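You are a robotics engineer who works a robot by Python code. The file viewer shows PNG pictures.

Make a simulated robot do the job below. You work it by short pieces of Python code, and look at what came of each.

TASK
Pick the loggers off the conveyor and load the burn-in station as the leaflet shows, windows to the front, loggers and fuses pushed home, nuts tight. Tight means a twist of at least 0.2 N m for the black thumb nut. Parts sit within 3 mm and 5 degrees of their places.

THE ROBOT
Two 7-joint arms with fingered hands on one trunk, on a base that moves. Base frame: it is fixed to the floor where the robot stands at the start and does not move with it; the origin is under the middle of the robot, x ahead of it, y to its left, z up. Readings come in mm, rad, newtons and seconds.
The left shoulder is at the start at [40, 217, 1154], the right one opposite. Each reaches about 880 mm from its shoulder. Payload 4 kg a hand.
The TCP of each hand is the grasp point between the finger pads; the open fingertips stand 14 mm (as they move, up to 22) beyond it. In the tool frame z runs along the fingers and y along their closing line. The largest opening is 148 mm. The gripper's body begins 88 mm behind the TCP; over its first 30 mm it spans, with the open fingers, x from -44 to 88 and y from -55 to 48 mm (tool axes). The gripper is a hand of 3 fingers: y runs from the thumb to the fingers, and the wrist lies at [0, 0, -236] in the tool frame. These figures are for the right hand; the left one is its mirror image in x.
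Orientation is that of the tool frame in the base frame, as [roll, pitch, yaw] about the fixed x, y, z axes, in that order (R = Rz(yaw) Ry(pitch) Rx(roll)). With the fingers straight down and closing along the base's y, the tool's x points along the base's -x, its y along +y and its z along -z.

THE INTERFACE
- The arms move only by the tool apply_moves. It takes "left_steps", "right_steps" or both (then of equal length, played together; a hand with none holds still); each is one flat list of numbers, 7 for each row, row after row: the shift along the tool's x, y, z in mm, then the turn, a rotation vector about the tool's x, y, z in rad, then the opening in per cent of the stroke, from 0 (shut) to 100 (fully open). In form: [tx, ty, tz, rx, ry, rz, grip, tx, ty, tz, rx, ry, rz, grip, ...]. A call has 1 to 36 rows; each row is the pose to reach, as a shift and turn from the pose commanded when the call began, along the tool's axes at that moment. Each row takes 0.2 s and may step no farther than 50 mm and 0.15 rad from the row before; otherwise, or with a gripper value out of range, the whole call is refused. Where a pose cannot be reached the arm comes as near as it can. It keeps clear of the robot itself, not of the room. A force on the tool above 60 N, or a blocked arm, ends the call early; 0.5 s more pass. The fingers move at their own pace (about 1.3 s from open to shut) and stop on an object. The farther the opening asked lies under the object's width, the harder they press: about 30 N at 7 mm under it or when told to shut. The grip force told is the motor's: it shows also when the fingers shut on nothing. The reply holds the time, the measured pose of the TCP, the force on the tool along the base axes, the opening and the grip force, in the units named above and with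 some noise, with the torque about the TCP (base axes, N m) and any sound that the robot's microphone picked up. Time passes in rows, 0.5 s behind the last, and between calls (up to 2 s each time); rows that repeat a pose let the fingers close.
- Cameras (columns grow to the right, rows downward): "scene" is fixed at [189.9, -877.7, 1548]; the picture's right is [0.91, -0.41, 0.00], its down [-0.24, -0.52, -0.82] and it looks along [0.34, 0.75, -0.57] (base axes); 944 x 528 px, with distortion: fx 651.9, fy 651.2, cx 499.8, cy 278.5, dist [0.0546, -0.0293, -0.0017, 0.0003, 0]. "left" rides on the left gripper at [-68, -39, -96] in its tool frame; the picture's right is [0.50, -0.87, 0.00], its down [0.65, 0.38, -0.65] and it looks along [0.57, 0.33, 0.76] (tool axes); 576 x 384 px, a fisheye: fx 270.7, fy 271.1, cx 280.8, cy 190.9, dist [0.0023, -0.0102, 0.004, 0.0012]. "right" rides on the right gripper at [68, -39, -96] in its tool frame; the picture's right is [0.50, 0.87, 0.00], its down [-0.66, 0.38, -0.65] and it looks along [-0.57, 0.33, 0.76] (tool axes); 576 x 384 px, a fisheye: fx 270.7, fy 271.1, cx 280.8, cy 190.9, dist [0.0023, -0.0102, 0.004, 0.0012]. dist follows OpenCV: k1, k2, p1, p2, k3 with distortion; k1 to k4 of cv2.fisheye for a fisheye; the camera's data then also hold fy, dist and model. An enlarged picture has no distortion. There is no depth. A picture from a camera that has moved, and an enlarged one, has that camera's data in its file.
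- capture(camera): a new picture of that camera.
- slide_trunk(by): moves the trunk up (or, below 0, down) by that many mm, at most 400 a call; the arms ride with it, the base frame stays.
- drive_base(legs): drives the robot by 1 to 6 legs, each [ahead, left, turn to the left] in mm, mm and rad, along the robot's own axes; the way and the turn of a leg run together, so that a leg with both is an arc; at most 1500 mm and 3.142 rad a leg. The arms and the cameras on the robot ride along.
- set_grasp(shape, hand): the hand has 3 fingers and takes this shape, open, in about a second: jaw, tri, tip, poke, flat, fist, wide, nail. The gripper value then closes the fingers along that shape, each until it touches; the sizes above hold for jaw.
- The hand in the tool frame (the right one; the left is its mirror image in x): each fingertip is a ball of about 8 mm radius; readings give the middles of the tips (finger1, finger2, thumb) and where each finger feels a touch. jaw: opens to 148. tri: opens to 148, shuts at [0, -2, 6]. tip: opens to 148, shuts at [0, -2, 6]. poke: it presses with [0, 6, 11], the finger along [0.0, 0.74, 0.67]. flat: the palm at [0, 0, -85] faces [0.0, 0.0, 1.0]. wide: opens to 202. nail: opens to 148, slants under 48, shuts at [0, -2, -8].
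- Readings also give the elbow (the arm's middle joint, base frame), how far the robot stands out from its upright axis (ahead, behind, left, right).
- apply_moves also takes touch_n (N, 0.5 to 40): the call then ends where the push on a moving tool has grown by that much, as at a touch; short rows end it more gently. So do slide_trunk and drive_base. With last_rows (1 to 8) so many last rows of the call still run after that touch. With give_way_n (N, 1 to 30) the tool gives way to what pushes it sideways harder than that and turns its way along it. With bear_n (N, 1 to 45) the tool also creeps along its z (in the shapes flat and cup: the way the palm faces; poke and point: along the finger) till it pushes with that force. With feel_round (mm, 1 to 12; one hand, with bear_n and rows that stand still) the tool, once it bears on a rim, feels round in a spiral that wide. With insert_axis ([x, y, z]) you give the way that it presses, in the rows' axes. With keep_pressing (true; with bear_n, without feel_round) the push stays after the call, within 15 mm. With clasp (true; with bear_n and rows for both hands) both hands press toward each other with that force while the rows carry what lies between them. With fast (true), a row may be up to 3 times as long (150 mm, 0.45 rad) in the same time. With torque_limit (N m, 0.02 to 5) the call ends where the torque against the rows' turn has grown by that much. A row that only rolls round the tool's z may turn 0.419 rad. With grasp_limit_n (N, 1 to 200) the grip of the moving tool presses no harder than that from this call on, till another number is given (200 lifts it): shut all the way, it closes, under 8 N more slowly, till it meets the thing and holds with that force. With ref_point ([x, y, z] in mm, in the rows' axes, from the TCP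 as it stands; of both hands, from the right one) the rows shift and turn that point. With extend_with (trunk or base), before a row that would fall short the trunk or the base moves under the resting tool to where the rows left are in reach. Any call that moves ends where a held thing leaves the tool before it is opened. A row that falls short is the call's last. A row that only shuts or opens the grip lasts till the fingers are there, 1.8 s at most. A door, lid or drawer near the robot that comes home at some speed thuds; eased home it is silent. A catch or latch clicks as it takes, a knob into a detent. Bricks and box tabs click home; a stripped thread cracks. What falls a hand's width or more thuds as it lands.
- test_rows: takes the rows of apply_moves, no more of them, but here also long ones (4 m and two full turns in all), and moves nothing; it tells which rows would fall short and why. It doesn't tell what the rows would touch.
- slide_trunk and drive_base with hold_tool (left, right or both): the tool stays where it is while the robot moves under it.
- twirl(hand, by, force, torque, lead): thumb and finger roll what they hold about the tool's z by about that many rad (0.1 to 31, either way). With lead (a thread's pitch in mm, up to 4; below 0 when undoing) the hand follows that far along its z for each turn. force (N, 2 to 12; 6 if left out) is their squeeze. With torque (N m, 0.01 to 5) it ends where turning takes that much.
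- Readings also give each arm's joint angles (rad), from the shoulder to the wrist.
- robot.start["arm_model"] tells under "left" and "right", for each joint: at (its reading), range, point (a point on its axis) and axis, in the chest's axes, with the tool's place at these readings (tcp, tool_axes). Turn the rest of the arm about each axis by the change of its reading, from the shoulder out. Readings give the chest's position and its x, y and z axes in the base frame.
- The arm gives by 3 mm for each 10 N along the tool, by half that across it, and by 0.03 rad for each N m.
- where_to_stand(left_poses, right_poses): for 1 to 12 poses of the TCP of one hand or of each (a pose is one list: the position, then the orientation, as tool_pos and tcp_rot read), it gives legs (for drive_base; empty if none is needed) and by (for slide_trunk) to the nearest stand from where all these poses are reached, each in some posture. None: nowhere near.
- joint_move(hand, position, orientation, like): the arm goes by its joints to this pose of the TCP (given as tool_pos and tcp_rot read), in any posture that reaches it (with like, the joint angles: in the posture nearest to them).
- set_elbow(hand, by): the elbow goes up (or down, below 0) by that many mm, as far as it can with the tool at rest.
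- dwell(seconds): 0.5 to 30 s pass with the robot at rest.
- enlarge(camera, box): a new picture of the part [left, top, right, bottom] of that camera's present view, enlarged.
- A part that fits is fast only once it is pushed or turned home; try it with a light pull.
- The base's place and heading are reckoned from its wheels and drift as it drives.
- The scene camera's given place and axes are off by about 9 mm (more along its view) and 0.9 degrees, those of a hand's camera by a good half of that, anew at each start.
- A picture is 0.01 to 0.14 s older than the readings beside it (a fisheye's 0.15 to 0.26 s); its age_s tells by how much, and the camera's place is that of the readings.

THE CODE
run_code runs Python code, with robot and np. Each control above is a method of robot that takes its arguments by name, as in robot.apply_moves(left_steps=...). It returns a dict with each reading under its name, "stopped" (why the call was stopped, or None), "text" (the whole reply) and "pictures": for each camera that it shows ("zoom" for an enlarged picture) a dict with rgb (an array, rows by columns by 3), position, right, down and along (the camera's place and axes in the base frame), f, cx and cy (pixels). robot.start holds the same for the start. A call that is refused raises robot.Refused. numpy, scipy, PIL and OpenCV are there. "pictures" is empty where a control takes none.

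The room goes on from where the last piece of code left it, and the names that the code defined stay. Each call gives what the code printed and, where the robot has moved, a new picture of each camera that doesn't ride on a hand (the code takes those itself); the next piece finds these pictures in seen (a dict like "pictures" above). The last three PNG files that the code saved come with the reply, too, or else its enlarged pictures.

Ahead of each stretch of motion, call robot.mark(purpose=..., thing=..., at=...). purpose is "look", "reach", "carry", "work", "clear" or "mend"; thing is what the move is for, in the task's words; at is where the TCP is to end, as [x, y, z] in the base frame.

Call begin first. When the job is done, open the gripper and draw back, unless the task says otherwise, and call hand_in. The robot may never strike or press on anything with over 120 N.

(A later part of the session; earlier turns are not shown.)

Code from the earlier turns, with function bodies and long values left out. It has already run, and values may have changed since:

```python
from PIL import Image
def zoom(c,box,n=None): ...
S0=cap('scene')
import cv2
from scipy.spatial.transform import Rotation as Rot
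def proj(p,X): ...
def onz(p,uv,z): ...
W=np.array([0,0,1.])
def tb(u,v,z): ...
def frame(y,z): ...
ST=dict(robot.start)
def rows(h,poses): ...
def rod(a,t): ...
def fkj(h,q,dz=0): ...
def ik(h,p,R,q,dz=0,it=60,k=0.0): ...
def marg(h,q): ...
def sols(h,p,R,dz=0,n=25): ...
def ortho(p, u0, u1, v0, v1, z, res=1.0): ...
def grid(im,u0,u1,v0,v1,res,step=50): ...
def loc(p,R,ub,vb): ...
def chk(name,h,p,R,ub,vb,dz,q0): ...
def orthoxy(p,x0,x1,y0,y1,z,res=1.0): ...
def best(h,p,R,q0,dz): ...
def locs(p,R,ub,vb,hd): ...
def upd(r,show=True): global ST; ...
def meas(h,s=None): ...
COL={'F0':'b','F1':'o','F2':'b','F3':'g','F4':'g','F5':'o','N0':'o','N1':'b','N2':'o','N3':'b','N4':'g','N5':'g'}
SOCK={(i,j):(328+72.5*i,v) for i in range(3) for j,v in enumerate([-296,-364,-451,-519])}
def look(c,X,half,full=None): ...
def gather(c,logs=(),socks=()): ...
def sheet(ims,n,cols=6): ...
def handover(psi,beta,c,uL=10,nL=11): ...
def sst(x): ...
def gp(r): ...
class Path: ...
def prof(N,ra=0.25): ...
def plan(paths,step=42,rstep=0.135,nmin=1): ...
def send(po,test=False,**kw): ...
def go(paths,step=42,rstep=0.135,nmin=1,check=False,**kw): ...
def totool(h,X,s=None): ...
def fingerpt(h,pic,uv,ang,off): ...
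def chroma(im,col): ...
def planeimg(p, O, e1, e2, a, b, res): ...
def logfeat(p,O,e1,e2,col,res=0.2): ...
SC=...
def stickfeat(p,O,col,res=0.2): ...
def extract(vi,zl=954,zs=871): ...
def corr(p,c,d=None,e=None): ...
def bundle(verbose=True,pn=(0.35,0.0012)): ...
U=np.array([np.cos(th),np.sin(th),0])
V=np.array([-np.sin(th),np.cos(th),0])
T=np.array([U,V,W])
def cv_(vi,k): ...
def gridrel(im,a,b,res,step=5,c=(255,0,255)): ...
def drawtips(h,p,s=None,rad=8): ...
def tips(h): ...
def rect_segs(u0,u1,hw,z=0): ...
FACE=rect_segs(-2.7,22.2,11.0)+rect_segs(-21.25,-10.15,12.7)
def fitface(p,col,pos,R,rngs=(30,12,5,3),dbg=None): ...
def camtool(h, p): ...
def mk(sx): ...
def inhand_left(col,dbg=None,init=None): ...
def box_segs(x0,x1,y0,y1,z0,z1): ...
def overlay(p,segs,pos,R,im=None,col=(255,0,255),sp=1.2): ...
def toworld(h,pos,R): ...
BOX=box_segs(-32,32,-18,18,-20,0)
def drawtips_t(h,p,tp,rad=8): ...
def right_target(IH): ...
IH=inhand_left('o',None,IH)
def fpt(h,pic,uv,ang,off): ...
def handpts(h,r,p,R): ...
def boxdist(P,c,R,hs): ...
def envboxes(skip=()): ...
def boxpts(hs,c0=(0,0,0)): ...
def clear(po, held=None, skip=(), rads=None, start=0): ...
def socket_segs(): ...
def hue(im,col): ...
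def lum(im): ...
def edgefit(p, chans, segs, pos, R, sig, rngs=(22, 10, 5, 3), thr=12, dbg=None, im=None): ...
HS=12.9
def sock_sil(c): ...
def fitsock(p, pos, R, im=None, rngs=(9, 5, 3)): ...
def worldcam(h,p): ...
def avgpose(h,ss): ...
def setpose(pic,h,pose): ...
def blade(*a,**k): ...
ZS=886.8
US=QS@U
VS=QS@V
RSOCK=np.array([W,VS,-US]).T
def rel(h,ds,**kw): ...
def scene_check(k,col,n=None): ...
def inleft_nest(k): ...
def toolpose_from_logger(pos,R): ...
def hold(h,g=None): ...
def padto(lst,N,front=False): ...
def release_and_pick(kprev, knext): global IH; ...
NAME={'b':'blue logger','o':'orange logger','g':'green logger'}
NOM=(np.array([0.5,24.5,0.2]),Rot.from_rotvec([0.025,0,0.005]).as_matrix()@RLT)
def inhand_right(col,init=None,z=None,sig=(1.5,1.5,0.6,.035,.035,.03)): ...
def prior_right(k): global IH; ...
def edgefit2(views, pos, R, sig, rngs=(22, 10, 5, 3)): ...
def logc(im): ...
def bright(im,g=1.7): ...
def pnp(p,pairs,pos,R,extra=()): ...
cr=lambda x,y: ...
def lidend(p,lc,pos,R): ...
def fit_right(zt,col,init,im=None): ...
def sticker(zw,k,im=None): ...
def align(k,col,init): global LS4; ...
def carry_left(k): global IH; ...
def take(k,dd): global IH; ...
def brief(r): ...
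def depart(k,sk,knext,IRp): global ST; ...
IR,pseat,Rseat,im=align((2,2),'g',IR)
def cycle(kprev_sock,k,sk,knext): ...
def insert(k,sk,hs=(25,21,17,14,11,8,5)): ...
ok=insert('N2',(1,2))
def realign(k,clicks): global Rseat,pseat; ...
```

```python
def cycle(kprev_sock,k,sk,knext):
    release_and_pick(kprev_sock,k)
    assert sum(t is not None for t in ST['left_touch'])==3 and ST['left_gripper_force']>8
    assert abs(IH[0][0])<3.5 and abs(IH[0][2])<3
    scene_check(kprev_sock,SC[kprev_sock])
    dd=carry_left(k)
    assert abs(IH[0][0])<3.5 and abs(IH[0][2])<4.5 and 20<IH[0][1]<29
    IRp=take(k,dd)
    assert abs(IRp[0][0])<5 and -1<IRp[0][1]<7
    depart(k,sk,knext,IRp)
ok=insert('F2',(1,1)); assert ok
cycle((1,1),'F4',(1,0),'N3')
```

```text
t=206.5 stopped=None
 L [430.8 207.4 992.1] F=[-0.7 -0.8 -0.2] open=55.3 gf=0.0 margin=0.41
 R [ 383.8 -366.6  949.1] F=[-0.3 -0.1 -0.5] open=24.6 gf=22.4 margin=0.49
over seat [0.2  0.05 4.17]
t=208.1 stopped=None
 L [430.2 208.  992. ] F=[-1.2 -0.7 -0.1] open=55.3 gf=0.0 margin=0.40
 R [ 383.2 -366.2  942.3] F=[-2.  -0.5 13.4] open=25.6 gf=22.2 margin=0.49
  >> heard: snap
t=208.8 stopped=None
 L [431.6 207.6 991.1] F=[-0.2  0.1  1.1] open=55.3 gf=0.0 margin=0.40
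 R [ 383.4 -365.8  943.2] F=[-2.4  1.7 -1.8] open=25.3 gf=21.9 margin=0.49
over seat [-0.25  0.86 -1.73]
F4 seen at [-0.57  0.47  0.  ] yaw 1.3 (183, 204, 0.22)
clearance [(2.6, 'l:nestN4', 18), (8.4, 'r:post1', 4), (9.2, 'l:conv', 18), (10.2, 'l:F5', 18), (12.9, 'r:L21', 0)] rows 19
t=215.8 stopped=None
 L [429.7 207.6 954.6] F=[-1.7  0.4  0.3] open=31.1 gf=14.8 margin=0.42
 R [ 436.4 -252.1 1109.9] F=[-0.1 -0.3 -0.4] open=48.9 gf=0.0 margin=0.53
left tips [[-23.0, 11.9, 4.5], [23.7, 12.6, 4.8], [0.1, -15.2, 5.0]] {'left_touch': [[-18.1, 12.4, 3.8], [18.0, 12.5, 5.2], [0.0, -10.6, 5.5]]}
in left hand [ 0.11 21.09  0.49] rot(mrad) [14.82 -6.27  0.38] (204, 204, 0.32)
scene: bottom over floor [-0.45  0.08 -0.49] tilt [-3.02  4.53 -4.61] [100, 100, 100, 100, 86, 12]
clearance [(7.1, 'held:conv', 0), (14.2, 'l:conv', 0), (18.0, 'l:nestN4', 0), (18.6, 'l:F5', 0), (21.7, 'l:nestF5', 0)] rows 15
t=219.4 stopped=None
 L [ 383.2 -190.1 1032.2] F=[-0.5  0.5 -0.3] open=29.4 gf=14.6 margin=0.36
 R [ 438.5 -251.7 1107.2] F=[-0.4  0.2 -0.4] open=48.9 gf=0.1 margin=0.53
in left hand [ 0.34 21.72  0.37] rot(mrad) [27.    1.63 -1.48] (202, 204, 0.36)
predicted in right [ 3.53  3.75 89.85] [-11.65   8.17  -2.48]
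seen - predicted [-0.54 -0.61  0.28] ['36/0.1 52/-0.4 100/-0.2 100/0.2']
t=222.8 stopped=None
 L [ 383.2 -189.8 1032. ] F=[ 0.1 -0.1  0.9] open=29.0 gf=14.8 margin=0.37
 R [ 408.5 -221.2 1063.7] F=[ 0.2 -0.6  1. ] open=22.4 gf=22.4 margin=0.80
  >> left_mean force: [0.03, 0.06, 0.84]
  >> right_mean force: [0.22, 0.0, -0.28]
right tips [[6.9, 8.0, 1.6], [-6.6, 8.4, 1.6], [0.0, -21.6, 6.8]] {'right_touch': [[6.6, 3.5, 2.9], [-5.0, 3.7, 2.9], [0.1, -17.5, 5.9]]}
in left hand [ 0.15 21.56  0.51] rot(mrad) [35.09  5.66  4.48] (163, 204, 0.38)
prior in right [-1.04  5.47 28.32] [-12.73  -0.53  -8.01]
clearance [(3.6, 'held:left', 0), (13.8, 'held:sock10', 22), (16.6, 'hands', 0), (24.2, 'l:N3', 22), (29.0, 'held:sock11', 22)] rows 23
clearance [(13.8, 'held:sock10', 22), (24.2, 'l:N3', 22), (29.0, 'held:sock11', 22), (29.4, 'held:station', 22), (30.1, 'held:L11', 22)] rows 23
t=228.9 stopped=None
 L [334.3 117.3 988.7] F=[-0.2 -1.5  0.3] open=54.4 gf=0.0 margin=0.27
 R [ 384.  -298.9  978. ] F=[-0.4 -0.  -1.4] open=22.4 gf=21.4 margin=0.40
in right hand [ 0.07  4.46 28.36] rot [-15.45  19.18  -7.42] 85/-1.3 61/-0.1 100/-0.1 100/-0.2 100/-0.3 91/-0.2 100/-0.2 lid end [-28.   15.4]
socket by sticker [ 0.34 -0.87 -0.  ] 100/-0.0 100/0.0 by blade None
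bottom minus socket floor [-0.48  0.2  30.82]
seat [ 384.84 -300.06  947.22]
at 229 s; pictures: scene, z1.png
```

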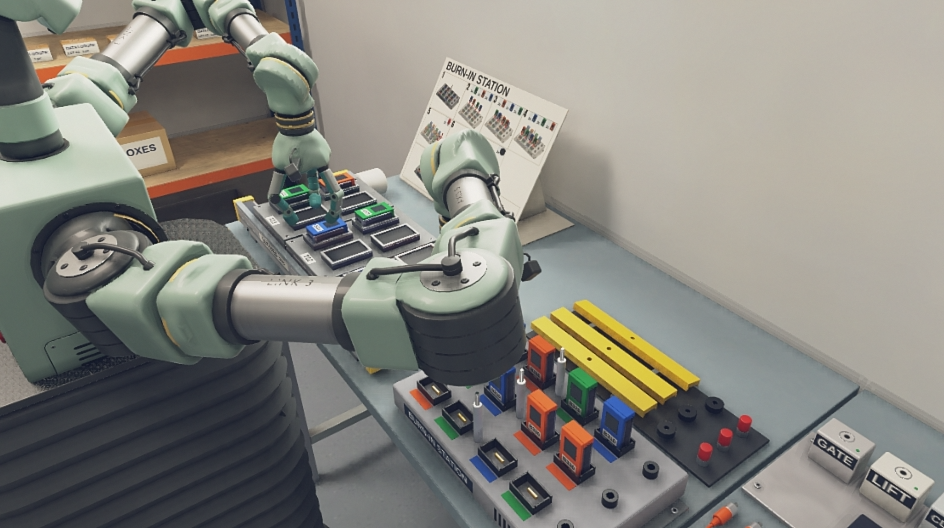

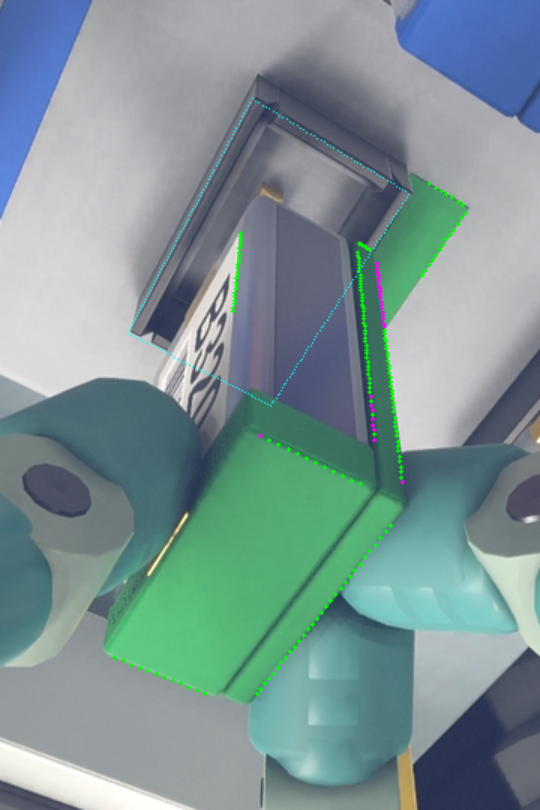

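```python
ok=insert('F4',(1,0)); assert ok
cycle((1,0),'N3',(0,2),'F3')
```

```text
t=230.8 stopped=None
 L [334.2 117.1 988.9] F=[-0.1 -0.6 -0.8] open=54.4 gf=0.0 margin=0.27
 R [ 384.5 -298.7  951.8] F=[-0.7 -0.6 -0.1] open=22.4 gf=22.1 margin=0.39
over seat [0.2  1.38 4.58]
t=232.2 stopped=None
 L [334.2 118.2 988.1] F=[-0.3  0.2 -0.2] open=54.4 gf=0.0 margin=0.27
 R [ 384.7 -299.   944.5] F=[-1.7 -2.8 12.8] open=23.3 gf=22.0 margin=0.39
  >> heard: snap
t=233.0 stopped=None
 L [334.9 117.  987. ] F=[ 0.3 -1.   0.7] open=54.4 gf=0.1 margin=0.27
 R [ 384.9 -299.2  945. ] F=[-1.6 -1.  -1.1] open=23.2 gf=22.2 margin=0.39
over seat [ 0.6   0.88 -2.22]
N3 seen at [-1.26 -0.97  0.  ] yaw 2.0 (187, 204, 0.19)
clearance [(9.2, 'l:conv', 18), (10.1, 'r:L11', 0), (13.0, 'r:L20', 0), (14.6, 'l:nestN2', 18), (25.0, 'l:nestN4', 18)] rows 19
t=240.1 stopped=None
 L [331.4 117.4 955.4] F=[-0.2 -0.3  0.8] open=27.0 gf=14.8 margin=0.24
 R [ 436.6 -249.9 1108.5] F=[0.1 1.4 0.8] open=47.4 gf=0.0 margin=0.54
left tips [[-23.5, 12.5, 5.7], [23.7, 13.2, 6.1], [-0.4, -12.8, 5.2]] {'left_touch': [[-18.5, 11.7, 5.4], [17.4, 13.1, 4.8], [0.5, -8.0, 5.1]]}
in left hand [-0.13 23.25  0.75] rot(mrad) [ 12.46 -10.74  -5.84] (204, 204, 0.25)
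scene: bottom over floor [-0.31 -0.22 -0.38] tilt [ -9.18  -3.58 -20.51] [0, 100, 88, 88, 71, 25]
clearance [(6.7, 'held:conv', 0), (14.0, 'l:conv', 0), (24.3, 'l:nestN2', 0), (26.4, 'held:nestF3', 0), (32.1, 'l:nestN4', 0)] rows 15
t=243.6 stopped=None
 L [ 385.1 -187.3 1034. ] F=[ 0.3  0.5 -0.6] open=27.2 gf=14.7 margin=0.37
 R [ 437.1 -250.8 1108.2] F=[ 0.5 -0.2  0.4] open=47.4 gf=0.1 margin=0.54
in left hand [-0.06 23.95  1.11] rot(mrad) [ 35.23 -10.49  -5.21] (204, 204, 0.32)
predicted in right [-0.14  2.59 86.64] [-10.82  12.17  20.37]
seen - predicted [-2.8   2.55 -0.49] ['51/0.4 78/0.4 100/0.0 100/0.0']
t=247.3 stopped=None
 L [ 385.5 -187.4 1034.5] F=[ 0.5 -1.9  0.7] open=27.2 gf=14.8 margin=0.38
 R [ 410.1 -216.5 1065.5] F=[-0.6  1.4  0.1] open=22.0 gf=22.7 margin=0.78
  >> left_mean force: [0.05, -0.74, -0.22]
  >> right_mean force: [-0.45, 0.78, 0.24]
right tips [[7.0, 5.8, 2.9], [-3.7, 5.6, 4.0], [0.1, -23.6, 4.6]] {'right_touch': [None, [-1.9, 1.2, 5.1], [-0.5, -19.6, 5.0]]}
in left hand [-0.58 25.05  1.95] rot(mrad) [69.    3.79 10.79] (143, 204, 0.31)
prior in right [ 0.26  3.08 22.69] [-39.63 -14.83 -16.45]
clearance [(4.0, 'held:left', 1), (10.3, 'held:post0', 17), (13.3, 'held:sock02', 22), (14.6, 'r:post0', 22), (16.6, 'hands', 0)] rows 23
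clearance [(10.3, 'held:post0', 17), (13.3, 'held:sock02', 22), (14.6, 'r:post0', 22), (24.2, 'l:F3', 22), (28.9, 'held:station', 22)] rows 23
t=253.4 stopped=None
 L [428.2 117.7 990.5] F=[ 1.  -0.   0.8] open=54.4 gf=0.1 margin=0.51
 R [ 311.9 -450.5  974. ] F=[-0.6 -0.6 -0.4] open=21.2 gf=22.2 margin=0.35
in right hand [-0.33  3.86 23.49] rot [-26.07  12.56 -31.24] 100/0.1 76/0.1 91/-0.1 100/-0.0 100/-0.1 83/0.0 100/0.0 lid end [-31.2  11.1]
socket by sticker [ 0.39 -1.43 -0.  ] 100/0.0 100/0.0 by blade [-0.05 -1.46  0.  ]
bottom minus socket floor [-3.12  0.37 31.58]
seat [ 314.7  -451.24  942.37]
at 253 s; pictures: scene, z1.png
```

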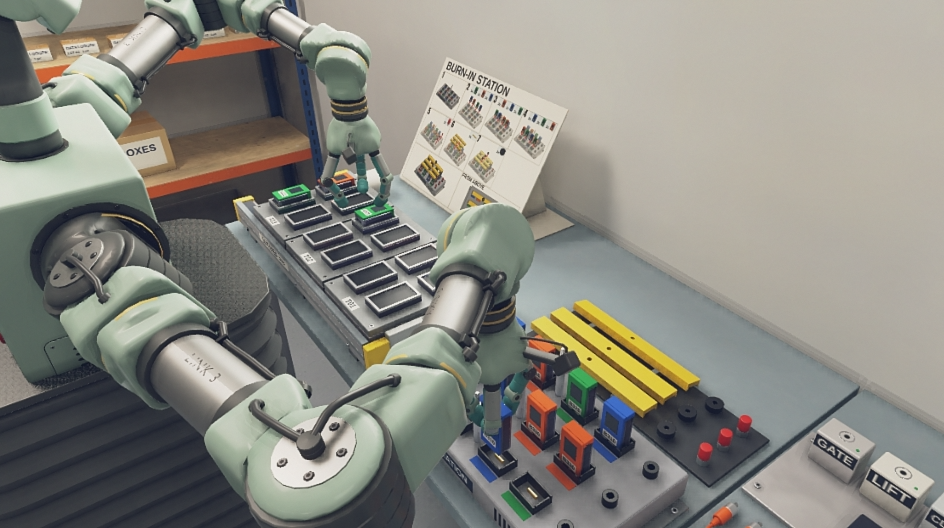

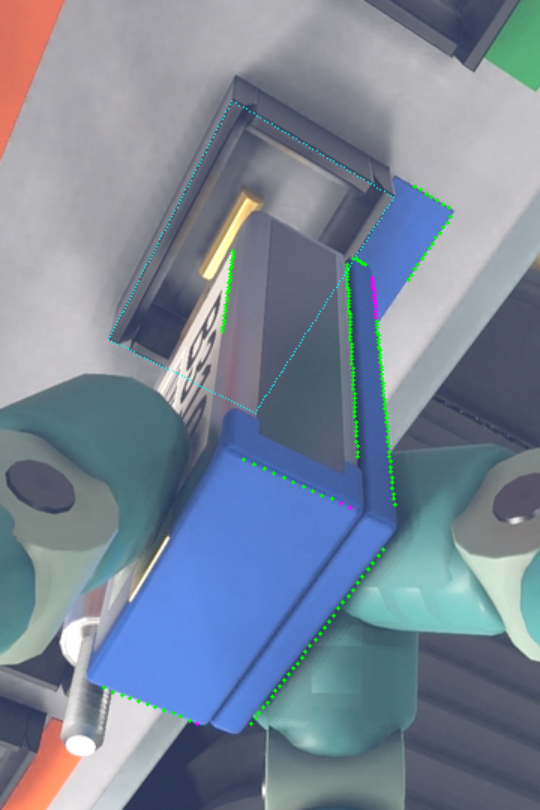

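```python
ok=insert('N3',(0,2)); assert ok
cycle((0,2),'F3',(0,3),'N5')
```

```text
t=255.5 stopped=None
 L [428.3 117.6 990.6] F=[-0.3 -0.   0.7] open=54.4 gf=0.1 margin=0.51
 R [ 315.3 -450.3  945.9] F=[-1.6 -0.3  0.3] open=21.2 gf=22.2 margin=0.36
over seat [1.07 0.98 3.53]
t=256.9 stopped=None
 L [428.2 119.  991.6] F=[-0.8  0.3  0.4] open=54.4 gf=0.0 margin=0.51
 R [ 314.  -450.1  939.8] F=[-4.5  1.1 11.5] open=21.5 gf=22.4 margin=0.35
  >> heard: snap
t=257.7 stopped=None
 L [430.6 118.7 990. ] F=[ 0.2 -0.4 -0.4] open=54.4 gf=0.0 margin=0.51
 R [ 313.9 -450.6  939.9] F=[-0.8  3.3 -2.3] open=21.7 gf=22.3 margin=0.35
over seat [-0.33  0.66 -2.47]
F3 seen at [-0.37  0.24  0.  ] yaw 3.0 (185, 204, 0.2)
clearance [(2.5, 'l:nestN3', 18), (6.9, 'r:post0', 3), (9.2, 'l:conv', 18), (12.8, 'r:L12', 0), (16.5, 'l:nestF2', 18)] rows 19
t=264.8 stopped=None
 L [429.  118.  956.2] F=[-0.2  0.1 -0.2] open=27.9 gf=15.0 margin=0.49
 R [ 437.2 -248.7 1105.4] F=[ 0.5 -0.  -0.3] open=47.0 gf=0.1 margin=0.57
left tips [[-22.2, 12.3, 4.9], [23.7, 12.2, 5.1], [-0.3, -14.0, 5.0]] {'left_touch': [[-17.1, 11.9, 4.9], [19.0, 12.2, 5.0], [-0.5, -9.0, 5.2]]}
in left hand [ 0.51 22.52  1.58] rot(mrad) [ 19.05 -12.19   1.35] (204, 204, 0.32)
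scene: bottom over floor [-0.32  0.08 -0.49] tilt [-0.67  4.41 -1.77] [100, 100, 100, 100, 88, 12]
clearance [(6.7, 'held:conv', 0), (14.8, 'l:conv', 0), (18.5, 'l:nestN3', 0), (24.9, 'l:nestF2', 0), (26.4, 'held:nestN3', 0)] rows 15
t=268.3 stopped=None
 L [ 387.7 -185.5 1032.5] F=[-0.1 -0.2 -0.4] open=28.6 gf=15.1 margin=0.37
 R [ 437.  -249.1 1105.4] F=[0.  0.2 0.4] open=47.0 gf=0.0 margin=0.57
in left hand [ 0.65 23.54  1.92] rot(mrad) [57.12 -5.42 -4.35] (204, 204, 0.39)
predicted in right [-3.29  2.64 84.96] [-44.66  18.3   -2.17]
seen - predicted [0.57 1.54 0.11] ['40/0.0 52/-0.3 100/-0.1 100/0.2']
t=271.7 stopped=None
 L [ 386.7 -184.4 1032.7] F=[ 0.5  0.6 -1.1] open=28.0 gf=15.2 margin=0.37
 R [ 416.2 -217.4 1067.5] F=[-1.3  0.6  0.8] open=21.2 gf=7.6 margin=0.76
  >> left_mean force: [-0.19, -0.09, -0.78]
  >> right_mean force: [-0.26, -0.08, 0.24]
right tips [[8.8, 7.2, 8.3], [-16.3, 9.9, 6.0], [-0.4, -25.4, 6.7]] {'right_touch': [[8.8, 0.9, 8.0], None, [0.4, -19.0, 6.9]]}
in left hand [ 0.66 23.56  1.98] rot(mrad) [54.78 -7.87 -4.01] (185, 204, 0.36)
prior in right [-0.37  3.63 31.35] [-2.44 -1.61  8.82]
Traceback (most recent call last):
  File "code89", line 2, in <module>
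    cycle((0,2),'F3',(0,3),'N5')
    ~~~~~^^^^^^^^^^^^^^^^^^^^^^^
  File "code87", line 10, in cycle
    depart(k,sk,knext,IRp)
    ~~~~~~^^^^^^^^^^^^^^^^
  File "code81", line 4, in depart
    assert ST['right_gripper_force']>13
           ^^^^^^^^^^^^^^^^^^^^^^^^^^^^
AssertionError
at 272 s; pictures: scene, z1.png
```

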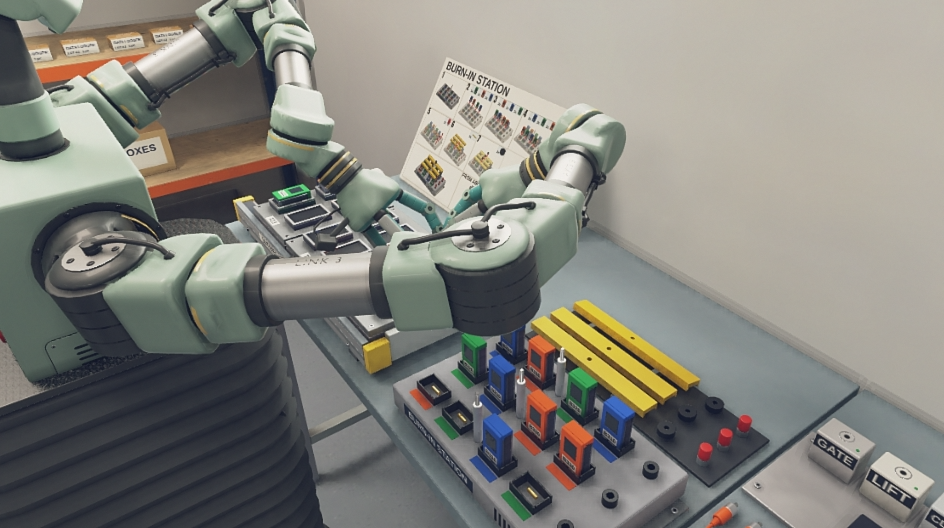

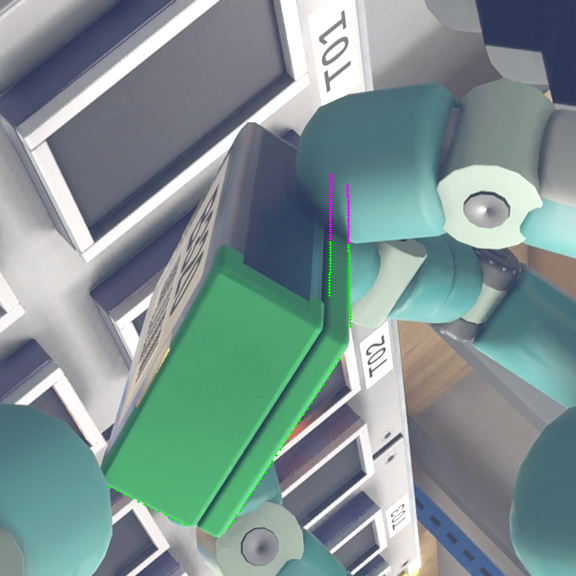

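```python
r=upd(robot.dwell(seconds=1.0),False); brief(r); tips('right')
IRp=prior_right('F3'); z=zoom('right',[205,55,365,245]); im=bright(z['rgb']); zt=camtool('right',z)
Image.fromarray(overlay(zt,BOX,*IRp,im=im,sp=0.5,col=(255,255,0))).save('z1.png'); zoom('left',[130,100,370,340],'z2.png')
```

```text
t=272.7 stopped=None
 L [ 387.5 -185.5 1032. ] F=[1.9 0.6 1. ] open=27.5 gf=15.1 margin=0.37
 R [ 416.5 -217.7 1066. ] F=[-1.6 -0.1 -0.1] open=20.7 gf=22.4 margin=0.76
  >> left_mean force: [1.34, 0.59, 0.61]
  >> right_mean force: [-1.22, -0.45, -0.08]
right tips [[2.7, 7.6, 4.4], [-8.2, 7.0, 2.1], [-0.8, -23.3, 6.5]] {'right_touch': [[2.6, 2.5, 3.5], [-6.6, 2.7, 3.4], [0.1, -19.5, 6.1]]}
in left hand [ 1.06 23.97  2.18] rot(mrad) [ 64.94 -13.94 -15.38] (165, 204, 0.39)
prior in right [-0.62  3.59 29.71] [-15.67   8.11  16.48]
at 273 s; pictures: scene, z1.png, z2.png
```

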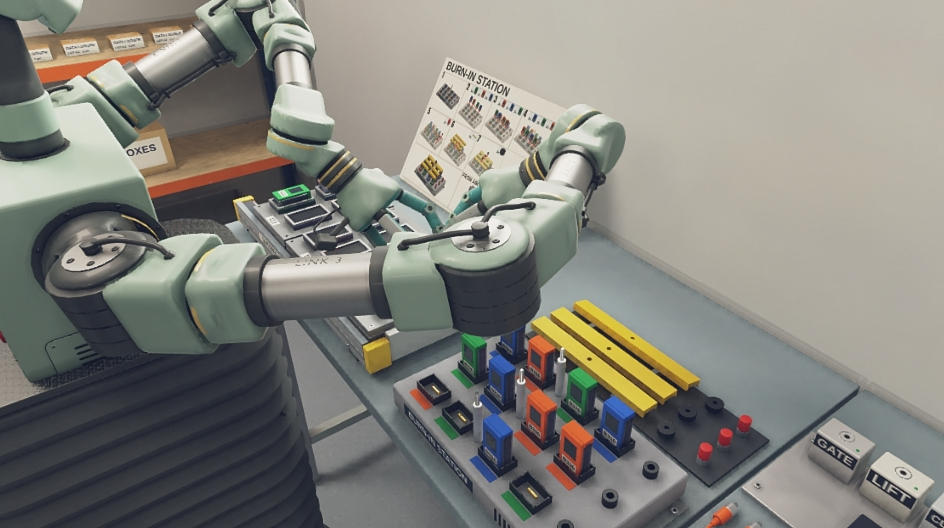

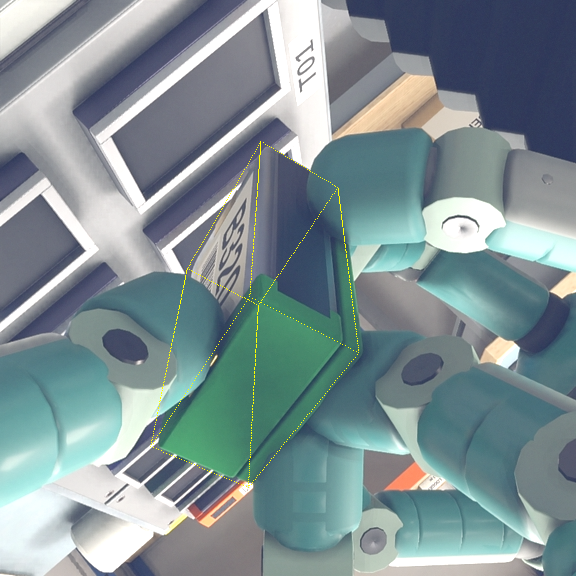

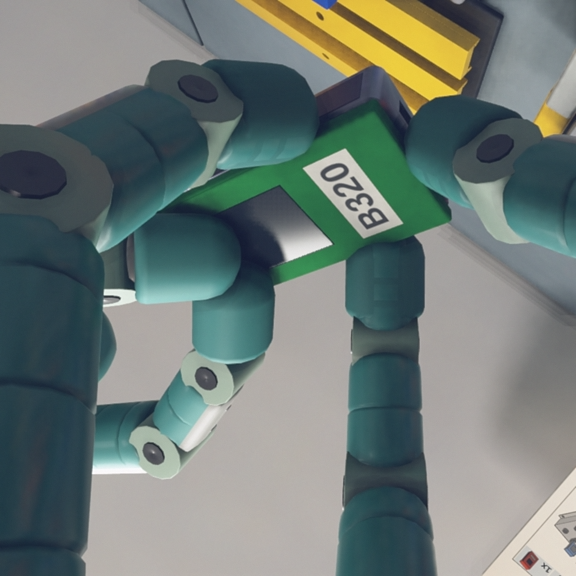

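```python
depart('F3',(0,3),'N5',IRp)
def take(k,dd):
    global IH
    mix=(0.9*IH[0]+0.1*NOM[0],Rot.from_matrix([IH[1],NOM[1]]).mean(weights=[.85,.15]).as_matrix())
    pg,Rg=toolpose_from_logger(*toworld('left',*mix)); pg=pg+Rg@(np.clip(dd,-2,2)*[0.5,0,0]+[0.3,-1.0,0.3])
    pr_=plan([Path('right',[pg-Rg[:,2]*30,pg],Rg,rr=(0,0.7))],step=16)['right']
    robot.mark(purpose='reach',thing=NAME[COL[k]],at=pg.tolist())
    r=send({'right':pr_+[(pg,Rg,0)]*4}); assert not r['stopped']
    if r['right_gripper_force']<14: brief(upd(robot.dwell(seconds=0.8),False))
    tips('right')
    return prior_right(k)
```

```text
clearance [(2.9, 'held:left', 0), (13.7, 'held:sock03', 22), (19.0, 'hands', 0), (24.2, 'l:N5', 22), (26.4, 'held:L02', 18)] rows 23
clearance [(13.7, 'held:sock03', 22), (24.2, 'l:N5', 22), (26.4, 'held:L02', 18), (29.1, 'held:sock02', 22), (29.3, 'held:station', 22)] rows 23
t=278.6 stopped=None
 L [333.4 276.2 988.8] F=[0.4 1.4 0.5] open=54.2 gf=0.1 margin=0.28
 R [ 313.3 -513.2  978.2] F=[ 0.  -0.4 -0.7] open=21.0 gf=22.2 margin=0.52
in right hand [-0.94  3.13 30.51] rot [-10.82  44.23  86.6 ] 100/-0.2 78/0.4 100/-0.3 63/-0.7 95/-0.1 50/-0.3 100/0.0 lid end [-30.4  10.3]
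socket by sticker [ 2.23 -1.99 -0.  ] 100/-0.0 100/0.0 by blade None
bottom minus socket floor [-2.89  2.61 28.98]
seat [ 316.88 -518.98  949.28]
at 279 s; pictures: scene, z1.png
```

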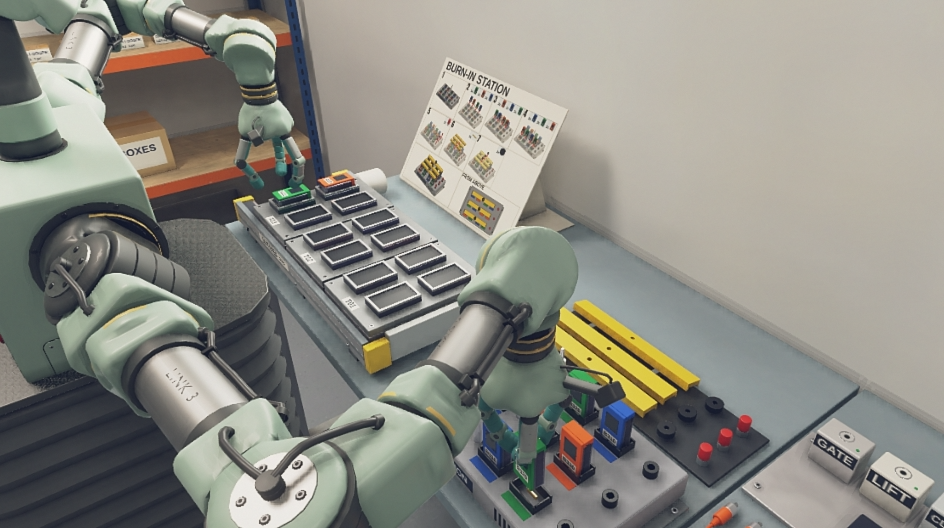

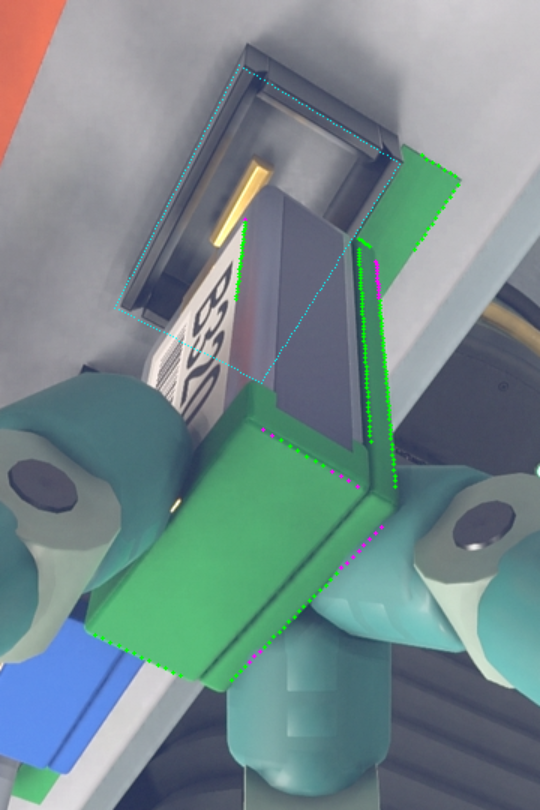

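```python
for _ in range(2): IR,pseat,Rseat,im=align((0,3),'g',IR)
Image.fromarray(im).save('z1.png'); print(T@pseat,ST['right_fingertips'],ST['right_touch'])
lw=toworld('right',*IR); c=proj(corr(S0,'scene'),lw[0])[0]; zs=corr(zoom('scene',[c[0]-45,c[1]-30,c[0]+45,min(528,c[1]+50)]),'scene')
Image.fromarray(overlay(zs,BOX+FACE,lw[0]-U*2.2+V*2.0,lw[1],im=bright(zs['rgb']),sp=0.4,col=(255,255,0))).save('z2.png')
```

```text
in right hand [-0.93  3.11 30.49] rot [-10.62  44.4   87.62] 100/-0.2 78/0.3 100/-0.3 63/-0.5 95/-0.1 50/-0.4 100/0.0 lid end [-30.2  10.5]
socket by sticker [ 2.23 -2.   -0.  ] 100/-0.0 100/0.0 by blade [ 3.18 -2.46  0.  ]
bottom minus socket floor [-3.23  2.78 29.  ]
in right hand [-0.94  3.11 30.49] rot [-10.64  44.16  87.42] 100/-0.2 80/0.3 100/-0.3 63/-0.5 95/-0.1 50/-0.4 100/-0.0 lid end [-30.2  10.8]
socket by sticker [ 2.23 -1.99 -0.  ] 100/-0.0 100/0.0 by blade None
bottom minus socket floor [-2.86  2.6  29.  ]
[ 316.86 -518.98  949.26] [[3.2, 5.1, 5.2], [-8.6, 5.4, 2.8], [0.2, -23.7, 6.2]] [[1.6, 0.7, 4.1], [-7.4, 1.7, 4.4], [0.5, -20.1, 5.6]]
at 279 s; pictures: z1.png, z2.png
```

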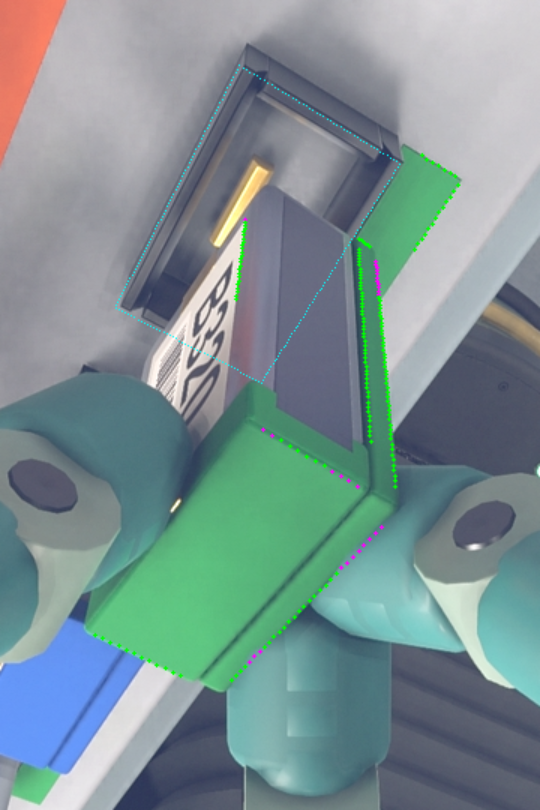

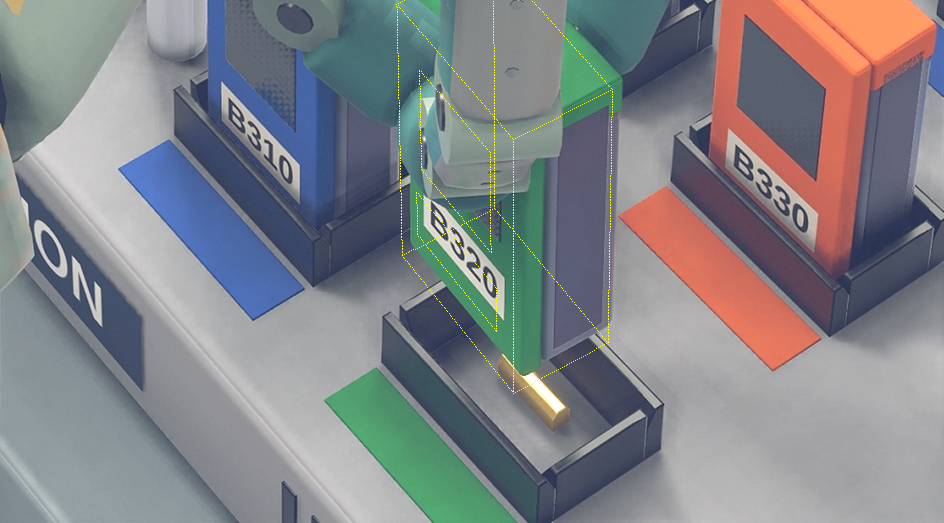

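```python
pseat=pseat+V*0.8-W*1.5
ok=insert('F3',(0,3),hs=(28,25,21,17,14,11,8,5)); assert ok
cycle((0,3),'N5',(0,1),'F5')
```

```text
t=280.8 stopped=None
 L [333.4 276.3 988.9] F=[-0.1  0.9  0. ] open=54.2 gf=0.1 margin=0.28
 R [ 314.5 -518.7  951.4] F=[0.4 0.1 0.3] open=20.9 gf=21.8 margin=0.49
over seat [-1.83 -0.5   3.64]
t=282.4 stopped=None
 L [332.5 280.4 989.8] F=[-0.1  0.8 -0.3] open=54.2 gf=0.0 margin=0.28
 R [ 315.1 -517.8  947.4] F=[-3.1  0.3 13.8] open=21.7 gf=21.8 margin=0.49
  >> heard: snap
t=283.1 stopped=None
 L [334.5 276.6 990.9] F=[-0.6 -0.7 -0.8] open=54.2 gf=0.1 margin=0.28
 R [ 315.2 -517.9  947.9] F=[-1.9  2.7 -1.3] open=21.5 gf=21.9 margin=0.50
over seat [-1.16  0.28  0.14]
N5 seen at [-0.13 -0.86  0.  ] yaw 0.3 (190, 204, 0.21)
clearance [(9.2, 'l:conv', 19), (12.8, 'l:nestN4', 19), (14.8, 'r:L13', 0), (16.5, 'r:L02', 0), (31.0, 'r:sock03', 0)] rows 20
t=290.6 stopped=None
 L [333.7 279.1 953.8] F=[-0.9  0.2  1.1] open=30.3 gf=15.3 margin=0.26
 R [ 436.9 -250.9 1107.1] F=[-0.9 -0.6  0. ] open=48.8 gf=0.1 margin=0.53
left tips [[-24.1, 13.2, 5.3], [22.4, 12.1, 5.5], [-0.5, -15.2, 5.1]] {'left_touch': [[-19.2, 12.9, 5.1], [16.9, 12.0, 4.6], [0.5, -10.7, 4.8]]}
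in left hand [-1.02 21.02 -0.15] rot(mrad) [24.15 -4.12 -6.34] (191, 204, 0.2)
scene: bottom over floor [-0.29  0.01 -0.69] tilt [-4.05  1.57 -7.17] [0, 100, 88, 77, 76, 12]
clearance [(7.1, 'held:conv', 0), (13.6, 'l:conv', 0), (22.3, 'l:nestN4', 0), (25.3, 'held:nestF5', 0), (31.0, 'held:F5', 1)] rows 16
t=294.5 stopped=None
 L [ 388.9 -189.1 1033.1] F=[0.1 1.  0.1] open=30.0 gf=15.9 margin=0.38
 R [ 437.1 -253.4 1105.7] F=[ 0.3 -0.3  0.2] open=48.8 gf=0.0 margin=0.54
in left hand [-1.   22.03  0.13] rot(mrad) [46.12 -6.64  1.87] (200, 204, 0.36)
predicted in right [-2.96  3.78 86.08] [-32.71   9.24  -1.08]
seen - predicted [-0.38  1.09 -0.17] ['36/-0.1 52/0.0 100/0.0 100/-0.0']
t=298.3 stopped=None
 L [ 389.5 -189.7 1032.4] F=[ 1.7 -1.6  0.5] open=29.9 gf=14.8 margin=0.39
 R [ 412.  -219.5 1063.9] F=[-1.5  0.3 -0.3] open=21.6 gf=21.6 margin=0.77
  >> left_mean force: [0.82, -0.14, -0.65]
  >> right_mean force: [-0.69, 0.2, 0.32]
right tips [[4.2, 6.2, 5.2], [-7.5, 6.2, 3.3], [0.0, -24.0, 5.0]] {'right_touch': [[2.0, 2.2, 5.1], None, [0.0, -19.9, 4.9]]}
in left hand [-0.02 22.67  0.83] rot(mrad) [ 73.5  -11.59 -28.6 ] (152, 204, 0.43)
prior in right [-2.65  2.47 24.89] [-33.09  32.89  12.15]
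clearance [(4.0, 'held:left', 1), (13.1, 'held:sock01', 22), (14.2, 'r:post0', 22), (15.6, 'hands', 0), (18.1, 'held:post0', 22)] rows 23
clearance [(13.1, 'held:sock01', 22), (14.2, 'r:post0', 22), (18.1, 'held:post0', 22), (24.2, 'l:F5', 22), (28.7, 'held:station', 22)] rows 23
t=304.3 stopped=None
 L [429.  283.3 988. ] F=[ 0.1  0.7 -0.3] open=54.3 gf=0.1 margin=0.20
 R [ 311.9 -364.8  975.3] F=[ 0.8  0.2 -1.1] open=21.4 gf=21.8 margin=0.20
in right hand [-2.59  3.95 25.68] rot [-36.21  56.4   15.22] 79/-1.0 74/-0.2 100/-0.1 100/-0.1 100/-0.3 91/-0.1 100/-0.0 lid end [-29.6  10.6]
socket by sticker [0.47 3.54 0.  ] 100/0.0 57/-0.2 by blade [ 1.04 -1.61  0.  ]
bottom minus socket floor [-3.46 -3.1  30.64]
seat [ 314.53 -365.44  944.42]
at 304 s; pictures: scene, z1.png
```

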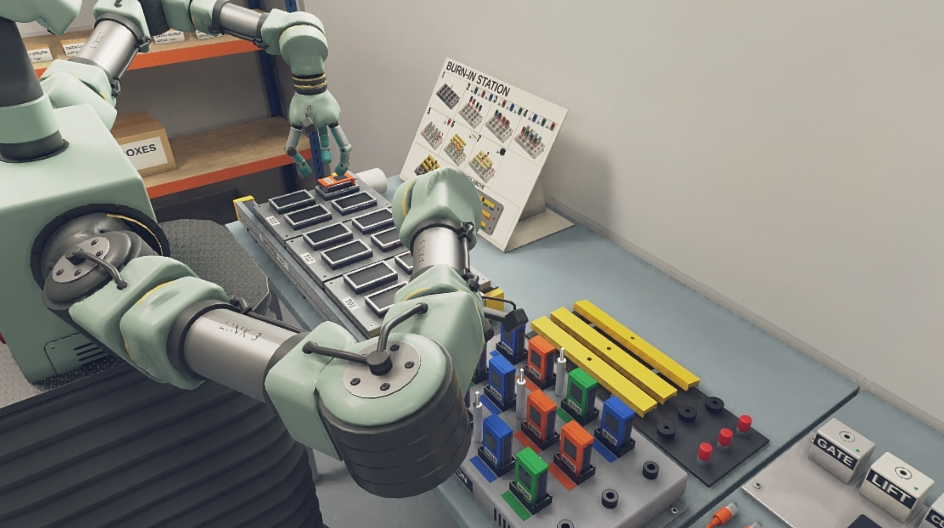

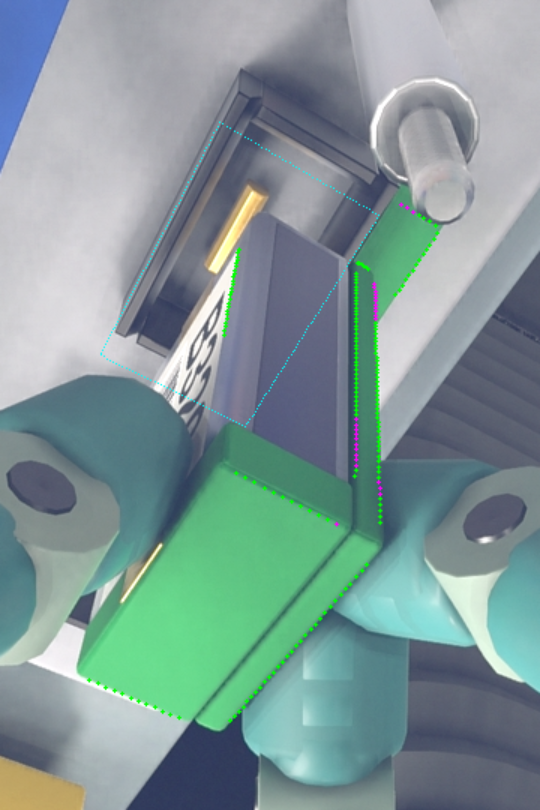

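```python
realign((0,1),[((115,331),(14.4,22.4)),((395,183),(-14.4,-22.4)),((237,93),(14.4,-22.4))])
```

```text
[ 0.09 -1.9   0.  ]
[ 1.08 -1.99  0.  ]
[ 0.11 -1.44  0.  ]
seat [ 314.49 -370.76  944.42]
at 304 s; pictures: z1.png
```

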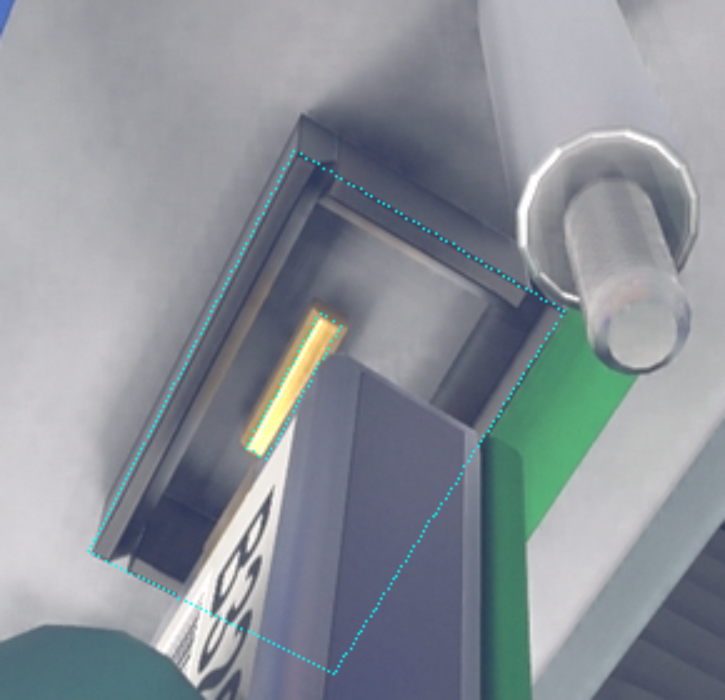

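```python
pseat=pseat+V*0.3+U*0.2
ok=insert('N5',(0,1)); assert ok
cycle((0,1),'F5',(0,0),None)
```

```text
t=306.8 stopped=None
 L [428.7 282.7 988.1] F=[0.3 0.4 0.3] open=54.3 gf=0.0 margin=0.20
 R [ 314.2 -370.4  950.4] F=[0.  0.6 0.2] open=21.0 gf=22.0 margin=0.21
over seat [0.03 0.03 5.98]
t=308.1 stopped=None
 L [428.8 282.7 988.7] F=[ 0.7 -0.7 -0.3] open=54.3 gf=0.0 margin=0.20
 R [ 313.7 -368.9  942.3] F=[-4.8 -0.2 14.5] open=21.4 gf=22.2 margin=0.21
  >> heard: snap
t=309.2 stopped=None
 L [429.6 281.3 989.6] F=[1.4 0.1 0. ] open=54.3 gf=0.0 margin=0.20
 R [ 313.1 -369.3  943.7] F=[-3.1  0.2 -0.5] open=21.3 gf=22.2 margin=0.21
over seat [-1.06  1.18 -0.72]
F5 seen at [-0.54  0.29  0.  ] yaw 3.7 (185, 204, 0.2)
clearance [(2.2, 'l:nestN5', 18), (7.0, 'r:post0', 4), (9.2, 'l:conv', 18), (13.6, 'l:nestF4', 18), (15.2, 'r:L11', 0)] rows 19
t=316.6 stopped=None
 L [425.4 282.7 949.9] F=[-2.3 -0.9  0.5] open=28.5 gf=15.1 margin=0.26
 R [ 438.  -247.8 1106.9] F=[-0.8  0.6  0. ] open=47.3 gf=0.0 margin=0.55
left tips [[-22.6, 13.0, 4.3], [22.9, 12.6, 5.2], [0.0, -12.0, 4.1]] {'left_touch': [[-17.4, 12.5, 4.7], [17.4, 11.6, 5.1], [-0.5, -7.2, 3.3]]}
in left hand [ 0.02 24.1  -3.01] rot(mrad) [ 8.25 -5.92 -2.31] (204, 204, 0.27)
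Traceback (most recent call last):
  File "code95", line 3, in <module>
    cycle((0,1),'F5',(0,0),None)
    ~~~~~^^^^^^^^^^^^^^^^^^^^^^^
  File "code87", line 4, in cycle
    assert abs(IH[0][0])<3.5 and abs(IH[0][2])<3
           ^^^^^^^^^^^^^^^^^^^^^^^^^^^^^^^^^^^^^
AssertionError
at 317 s; pictures: scene, z1.png
```

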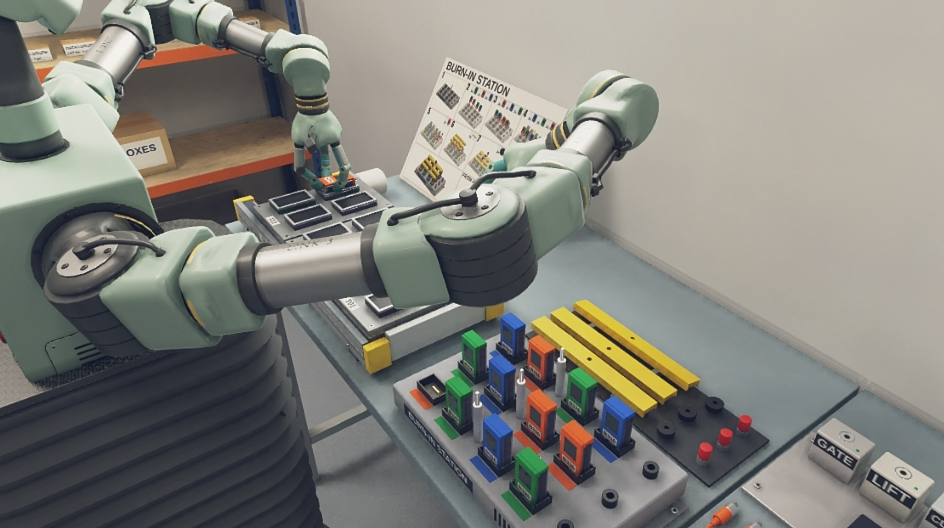

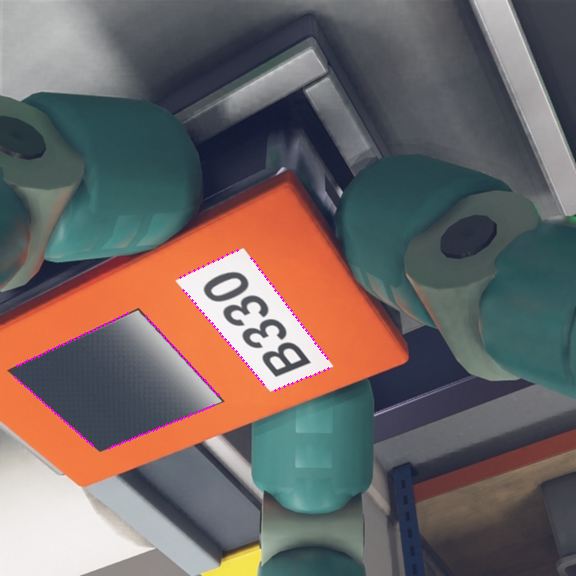

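```python
scene_check((0,1),'g')
dd=carry_left('F5')
IRp=take('F5',dd)
assert abs(IRp[0][0])<5 and -1<IRp[0][1]<7
depart('F5',(0,0),None,IRp)
```

```text
scene: bottom over floor [-0.24 -0.26 -0.54] tilt [-13.28  -6.62 -11.09] [0, 100, 100, 77, 34, 100]
clearance [(5.5, 'held:conv', 0), (9.3, 'l:conv', 0), (13.3, 'l:nestN5', 0), (20.8, 'l:nestF4', 0), (24.3, 'held:nestN5', 0)] rows 17
t=321.3 stopped=None
 L [ 384.2 -190.  1033.9] F=[-0.2  0.1 -0.7] open=27.5 gf=14.7 margin=0.36
 R [ 438.2 -250.5 1106.5] F=[ 0.  -0.8 -0.5] open=47.3 gf=0.0 margin=0.56
in left hand [-0.06 24.34 -3.03] rot(mrad) [10.58 -2.04  7.45] (192, 204, 0.2)
predicted in right [ 2.67  8.13 84.48] [ 4.82 -6.49  3.83]
seen - predicted [-0.22  1.21 -0.77] ['42/-0.9 69/0.3 100/0.4 100/-0.3']
t=324.7 stopped=None
 L [ 383.4 -189.2 1033.9] F=[ 0.1 -1.6 -1.7] open=27.0 gf=15.1 margin=0.37
 R [ 407.9 -219.6 1068.8] F=[0.3 1.4 1.8] open=20.6 gf=16.2 margin=0.81
  >> left_mean force: [0.28, -0.66, -1.15]
  >> right_mean force: [-0.14, 0.76, 0.84]
right tips [[17.0, 10.2, 5.5], [-10.2, 7.5, 7.3], [0.3, -24.3, 7.5]] {'right_touch': [None, [-9.6, 1.6, 8.8], [0.1, -18.1, 6.8]]}
in left hand [-0.17 24.04 -2.8 ] rot(mrad) [17.66 -6.78 13.77] (178, 204, 0.32)
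prior in right [-0.76  5.83 27.11] [-0.32 -9.95  2.89]
clearance [(3.8, 'held:left', 2), (13.1, 'hands', 0), (13.6, 'held:sock00', 22), (25.7, 'r:L01', 22), (28.9, 'held:sock01', 22)] rows 23
clearance [(13.6, 'held:sock00', 22), (23.5, 'held:left', 5), (25.7, 'r:L01', 22), (28.9, 'held:sock01', 22), (29.2, 'held:station', 22)] rows 23
t=330.6 stopped=None
 L [ 381.9   23.8 1121.7] F=[ 0.1  0.1 -0.3] open=54.7 gf=0.1 margin=0.64
 R [ 315.  -300.7  975.6] F=[ 0.5  0.1 -0.1] open=21.3 gf=22.1 margin=0.14
in right hand [ 0.16  3.14 27.52] rot [-14.78  15.66 -77.76] 100/-0.8 49/-0.2 100/-0.0 100/0.0 91/-0.3 66/-0.2 100/0.0 lid end [-29.4  19.4]
socket by sticker [ 0.27 -2.13 -0.  ] 100/0.0 100/0.0 by blade None
bottom minus socket floor [ 2.17  0.8  29.33]
seat [ 313.54 -301.88  946.36]
at 331 s; pictures: scene, z1.png
```

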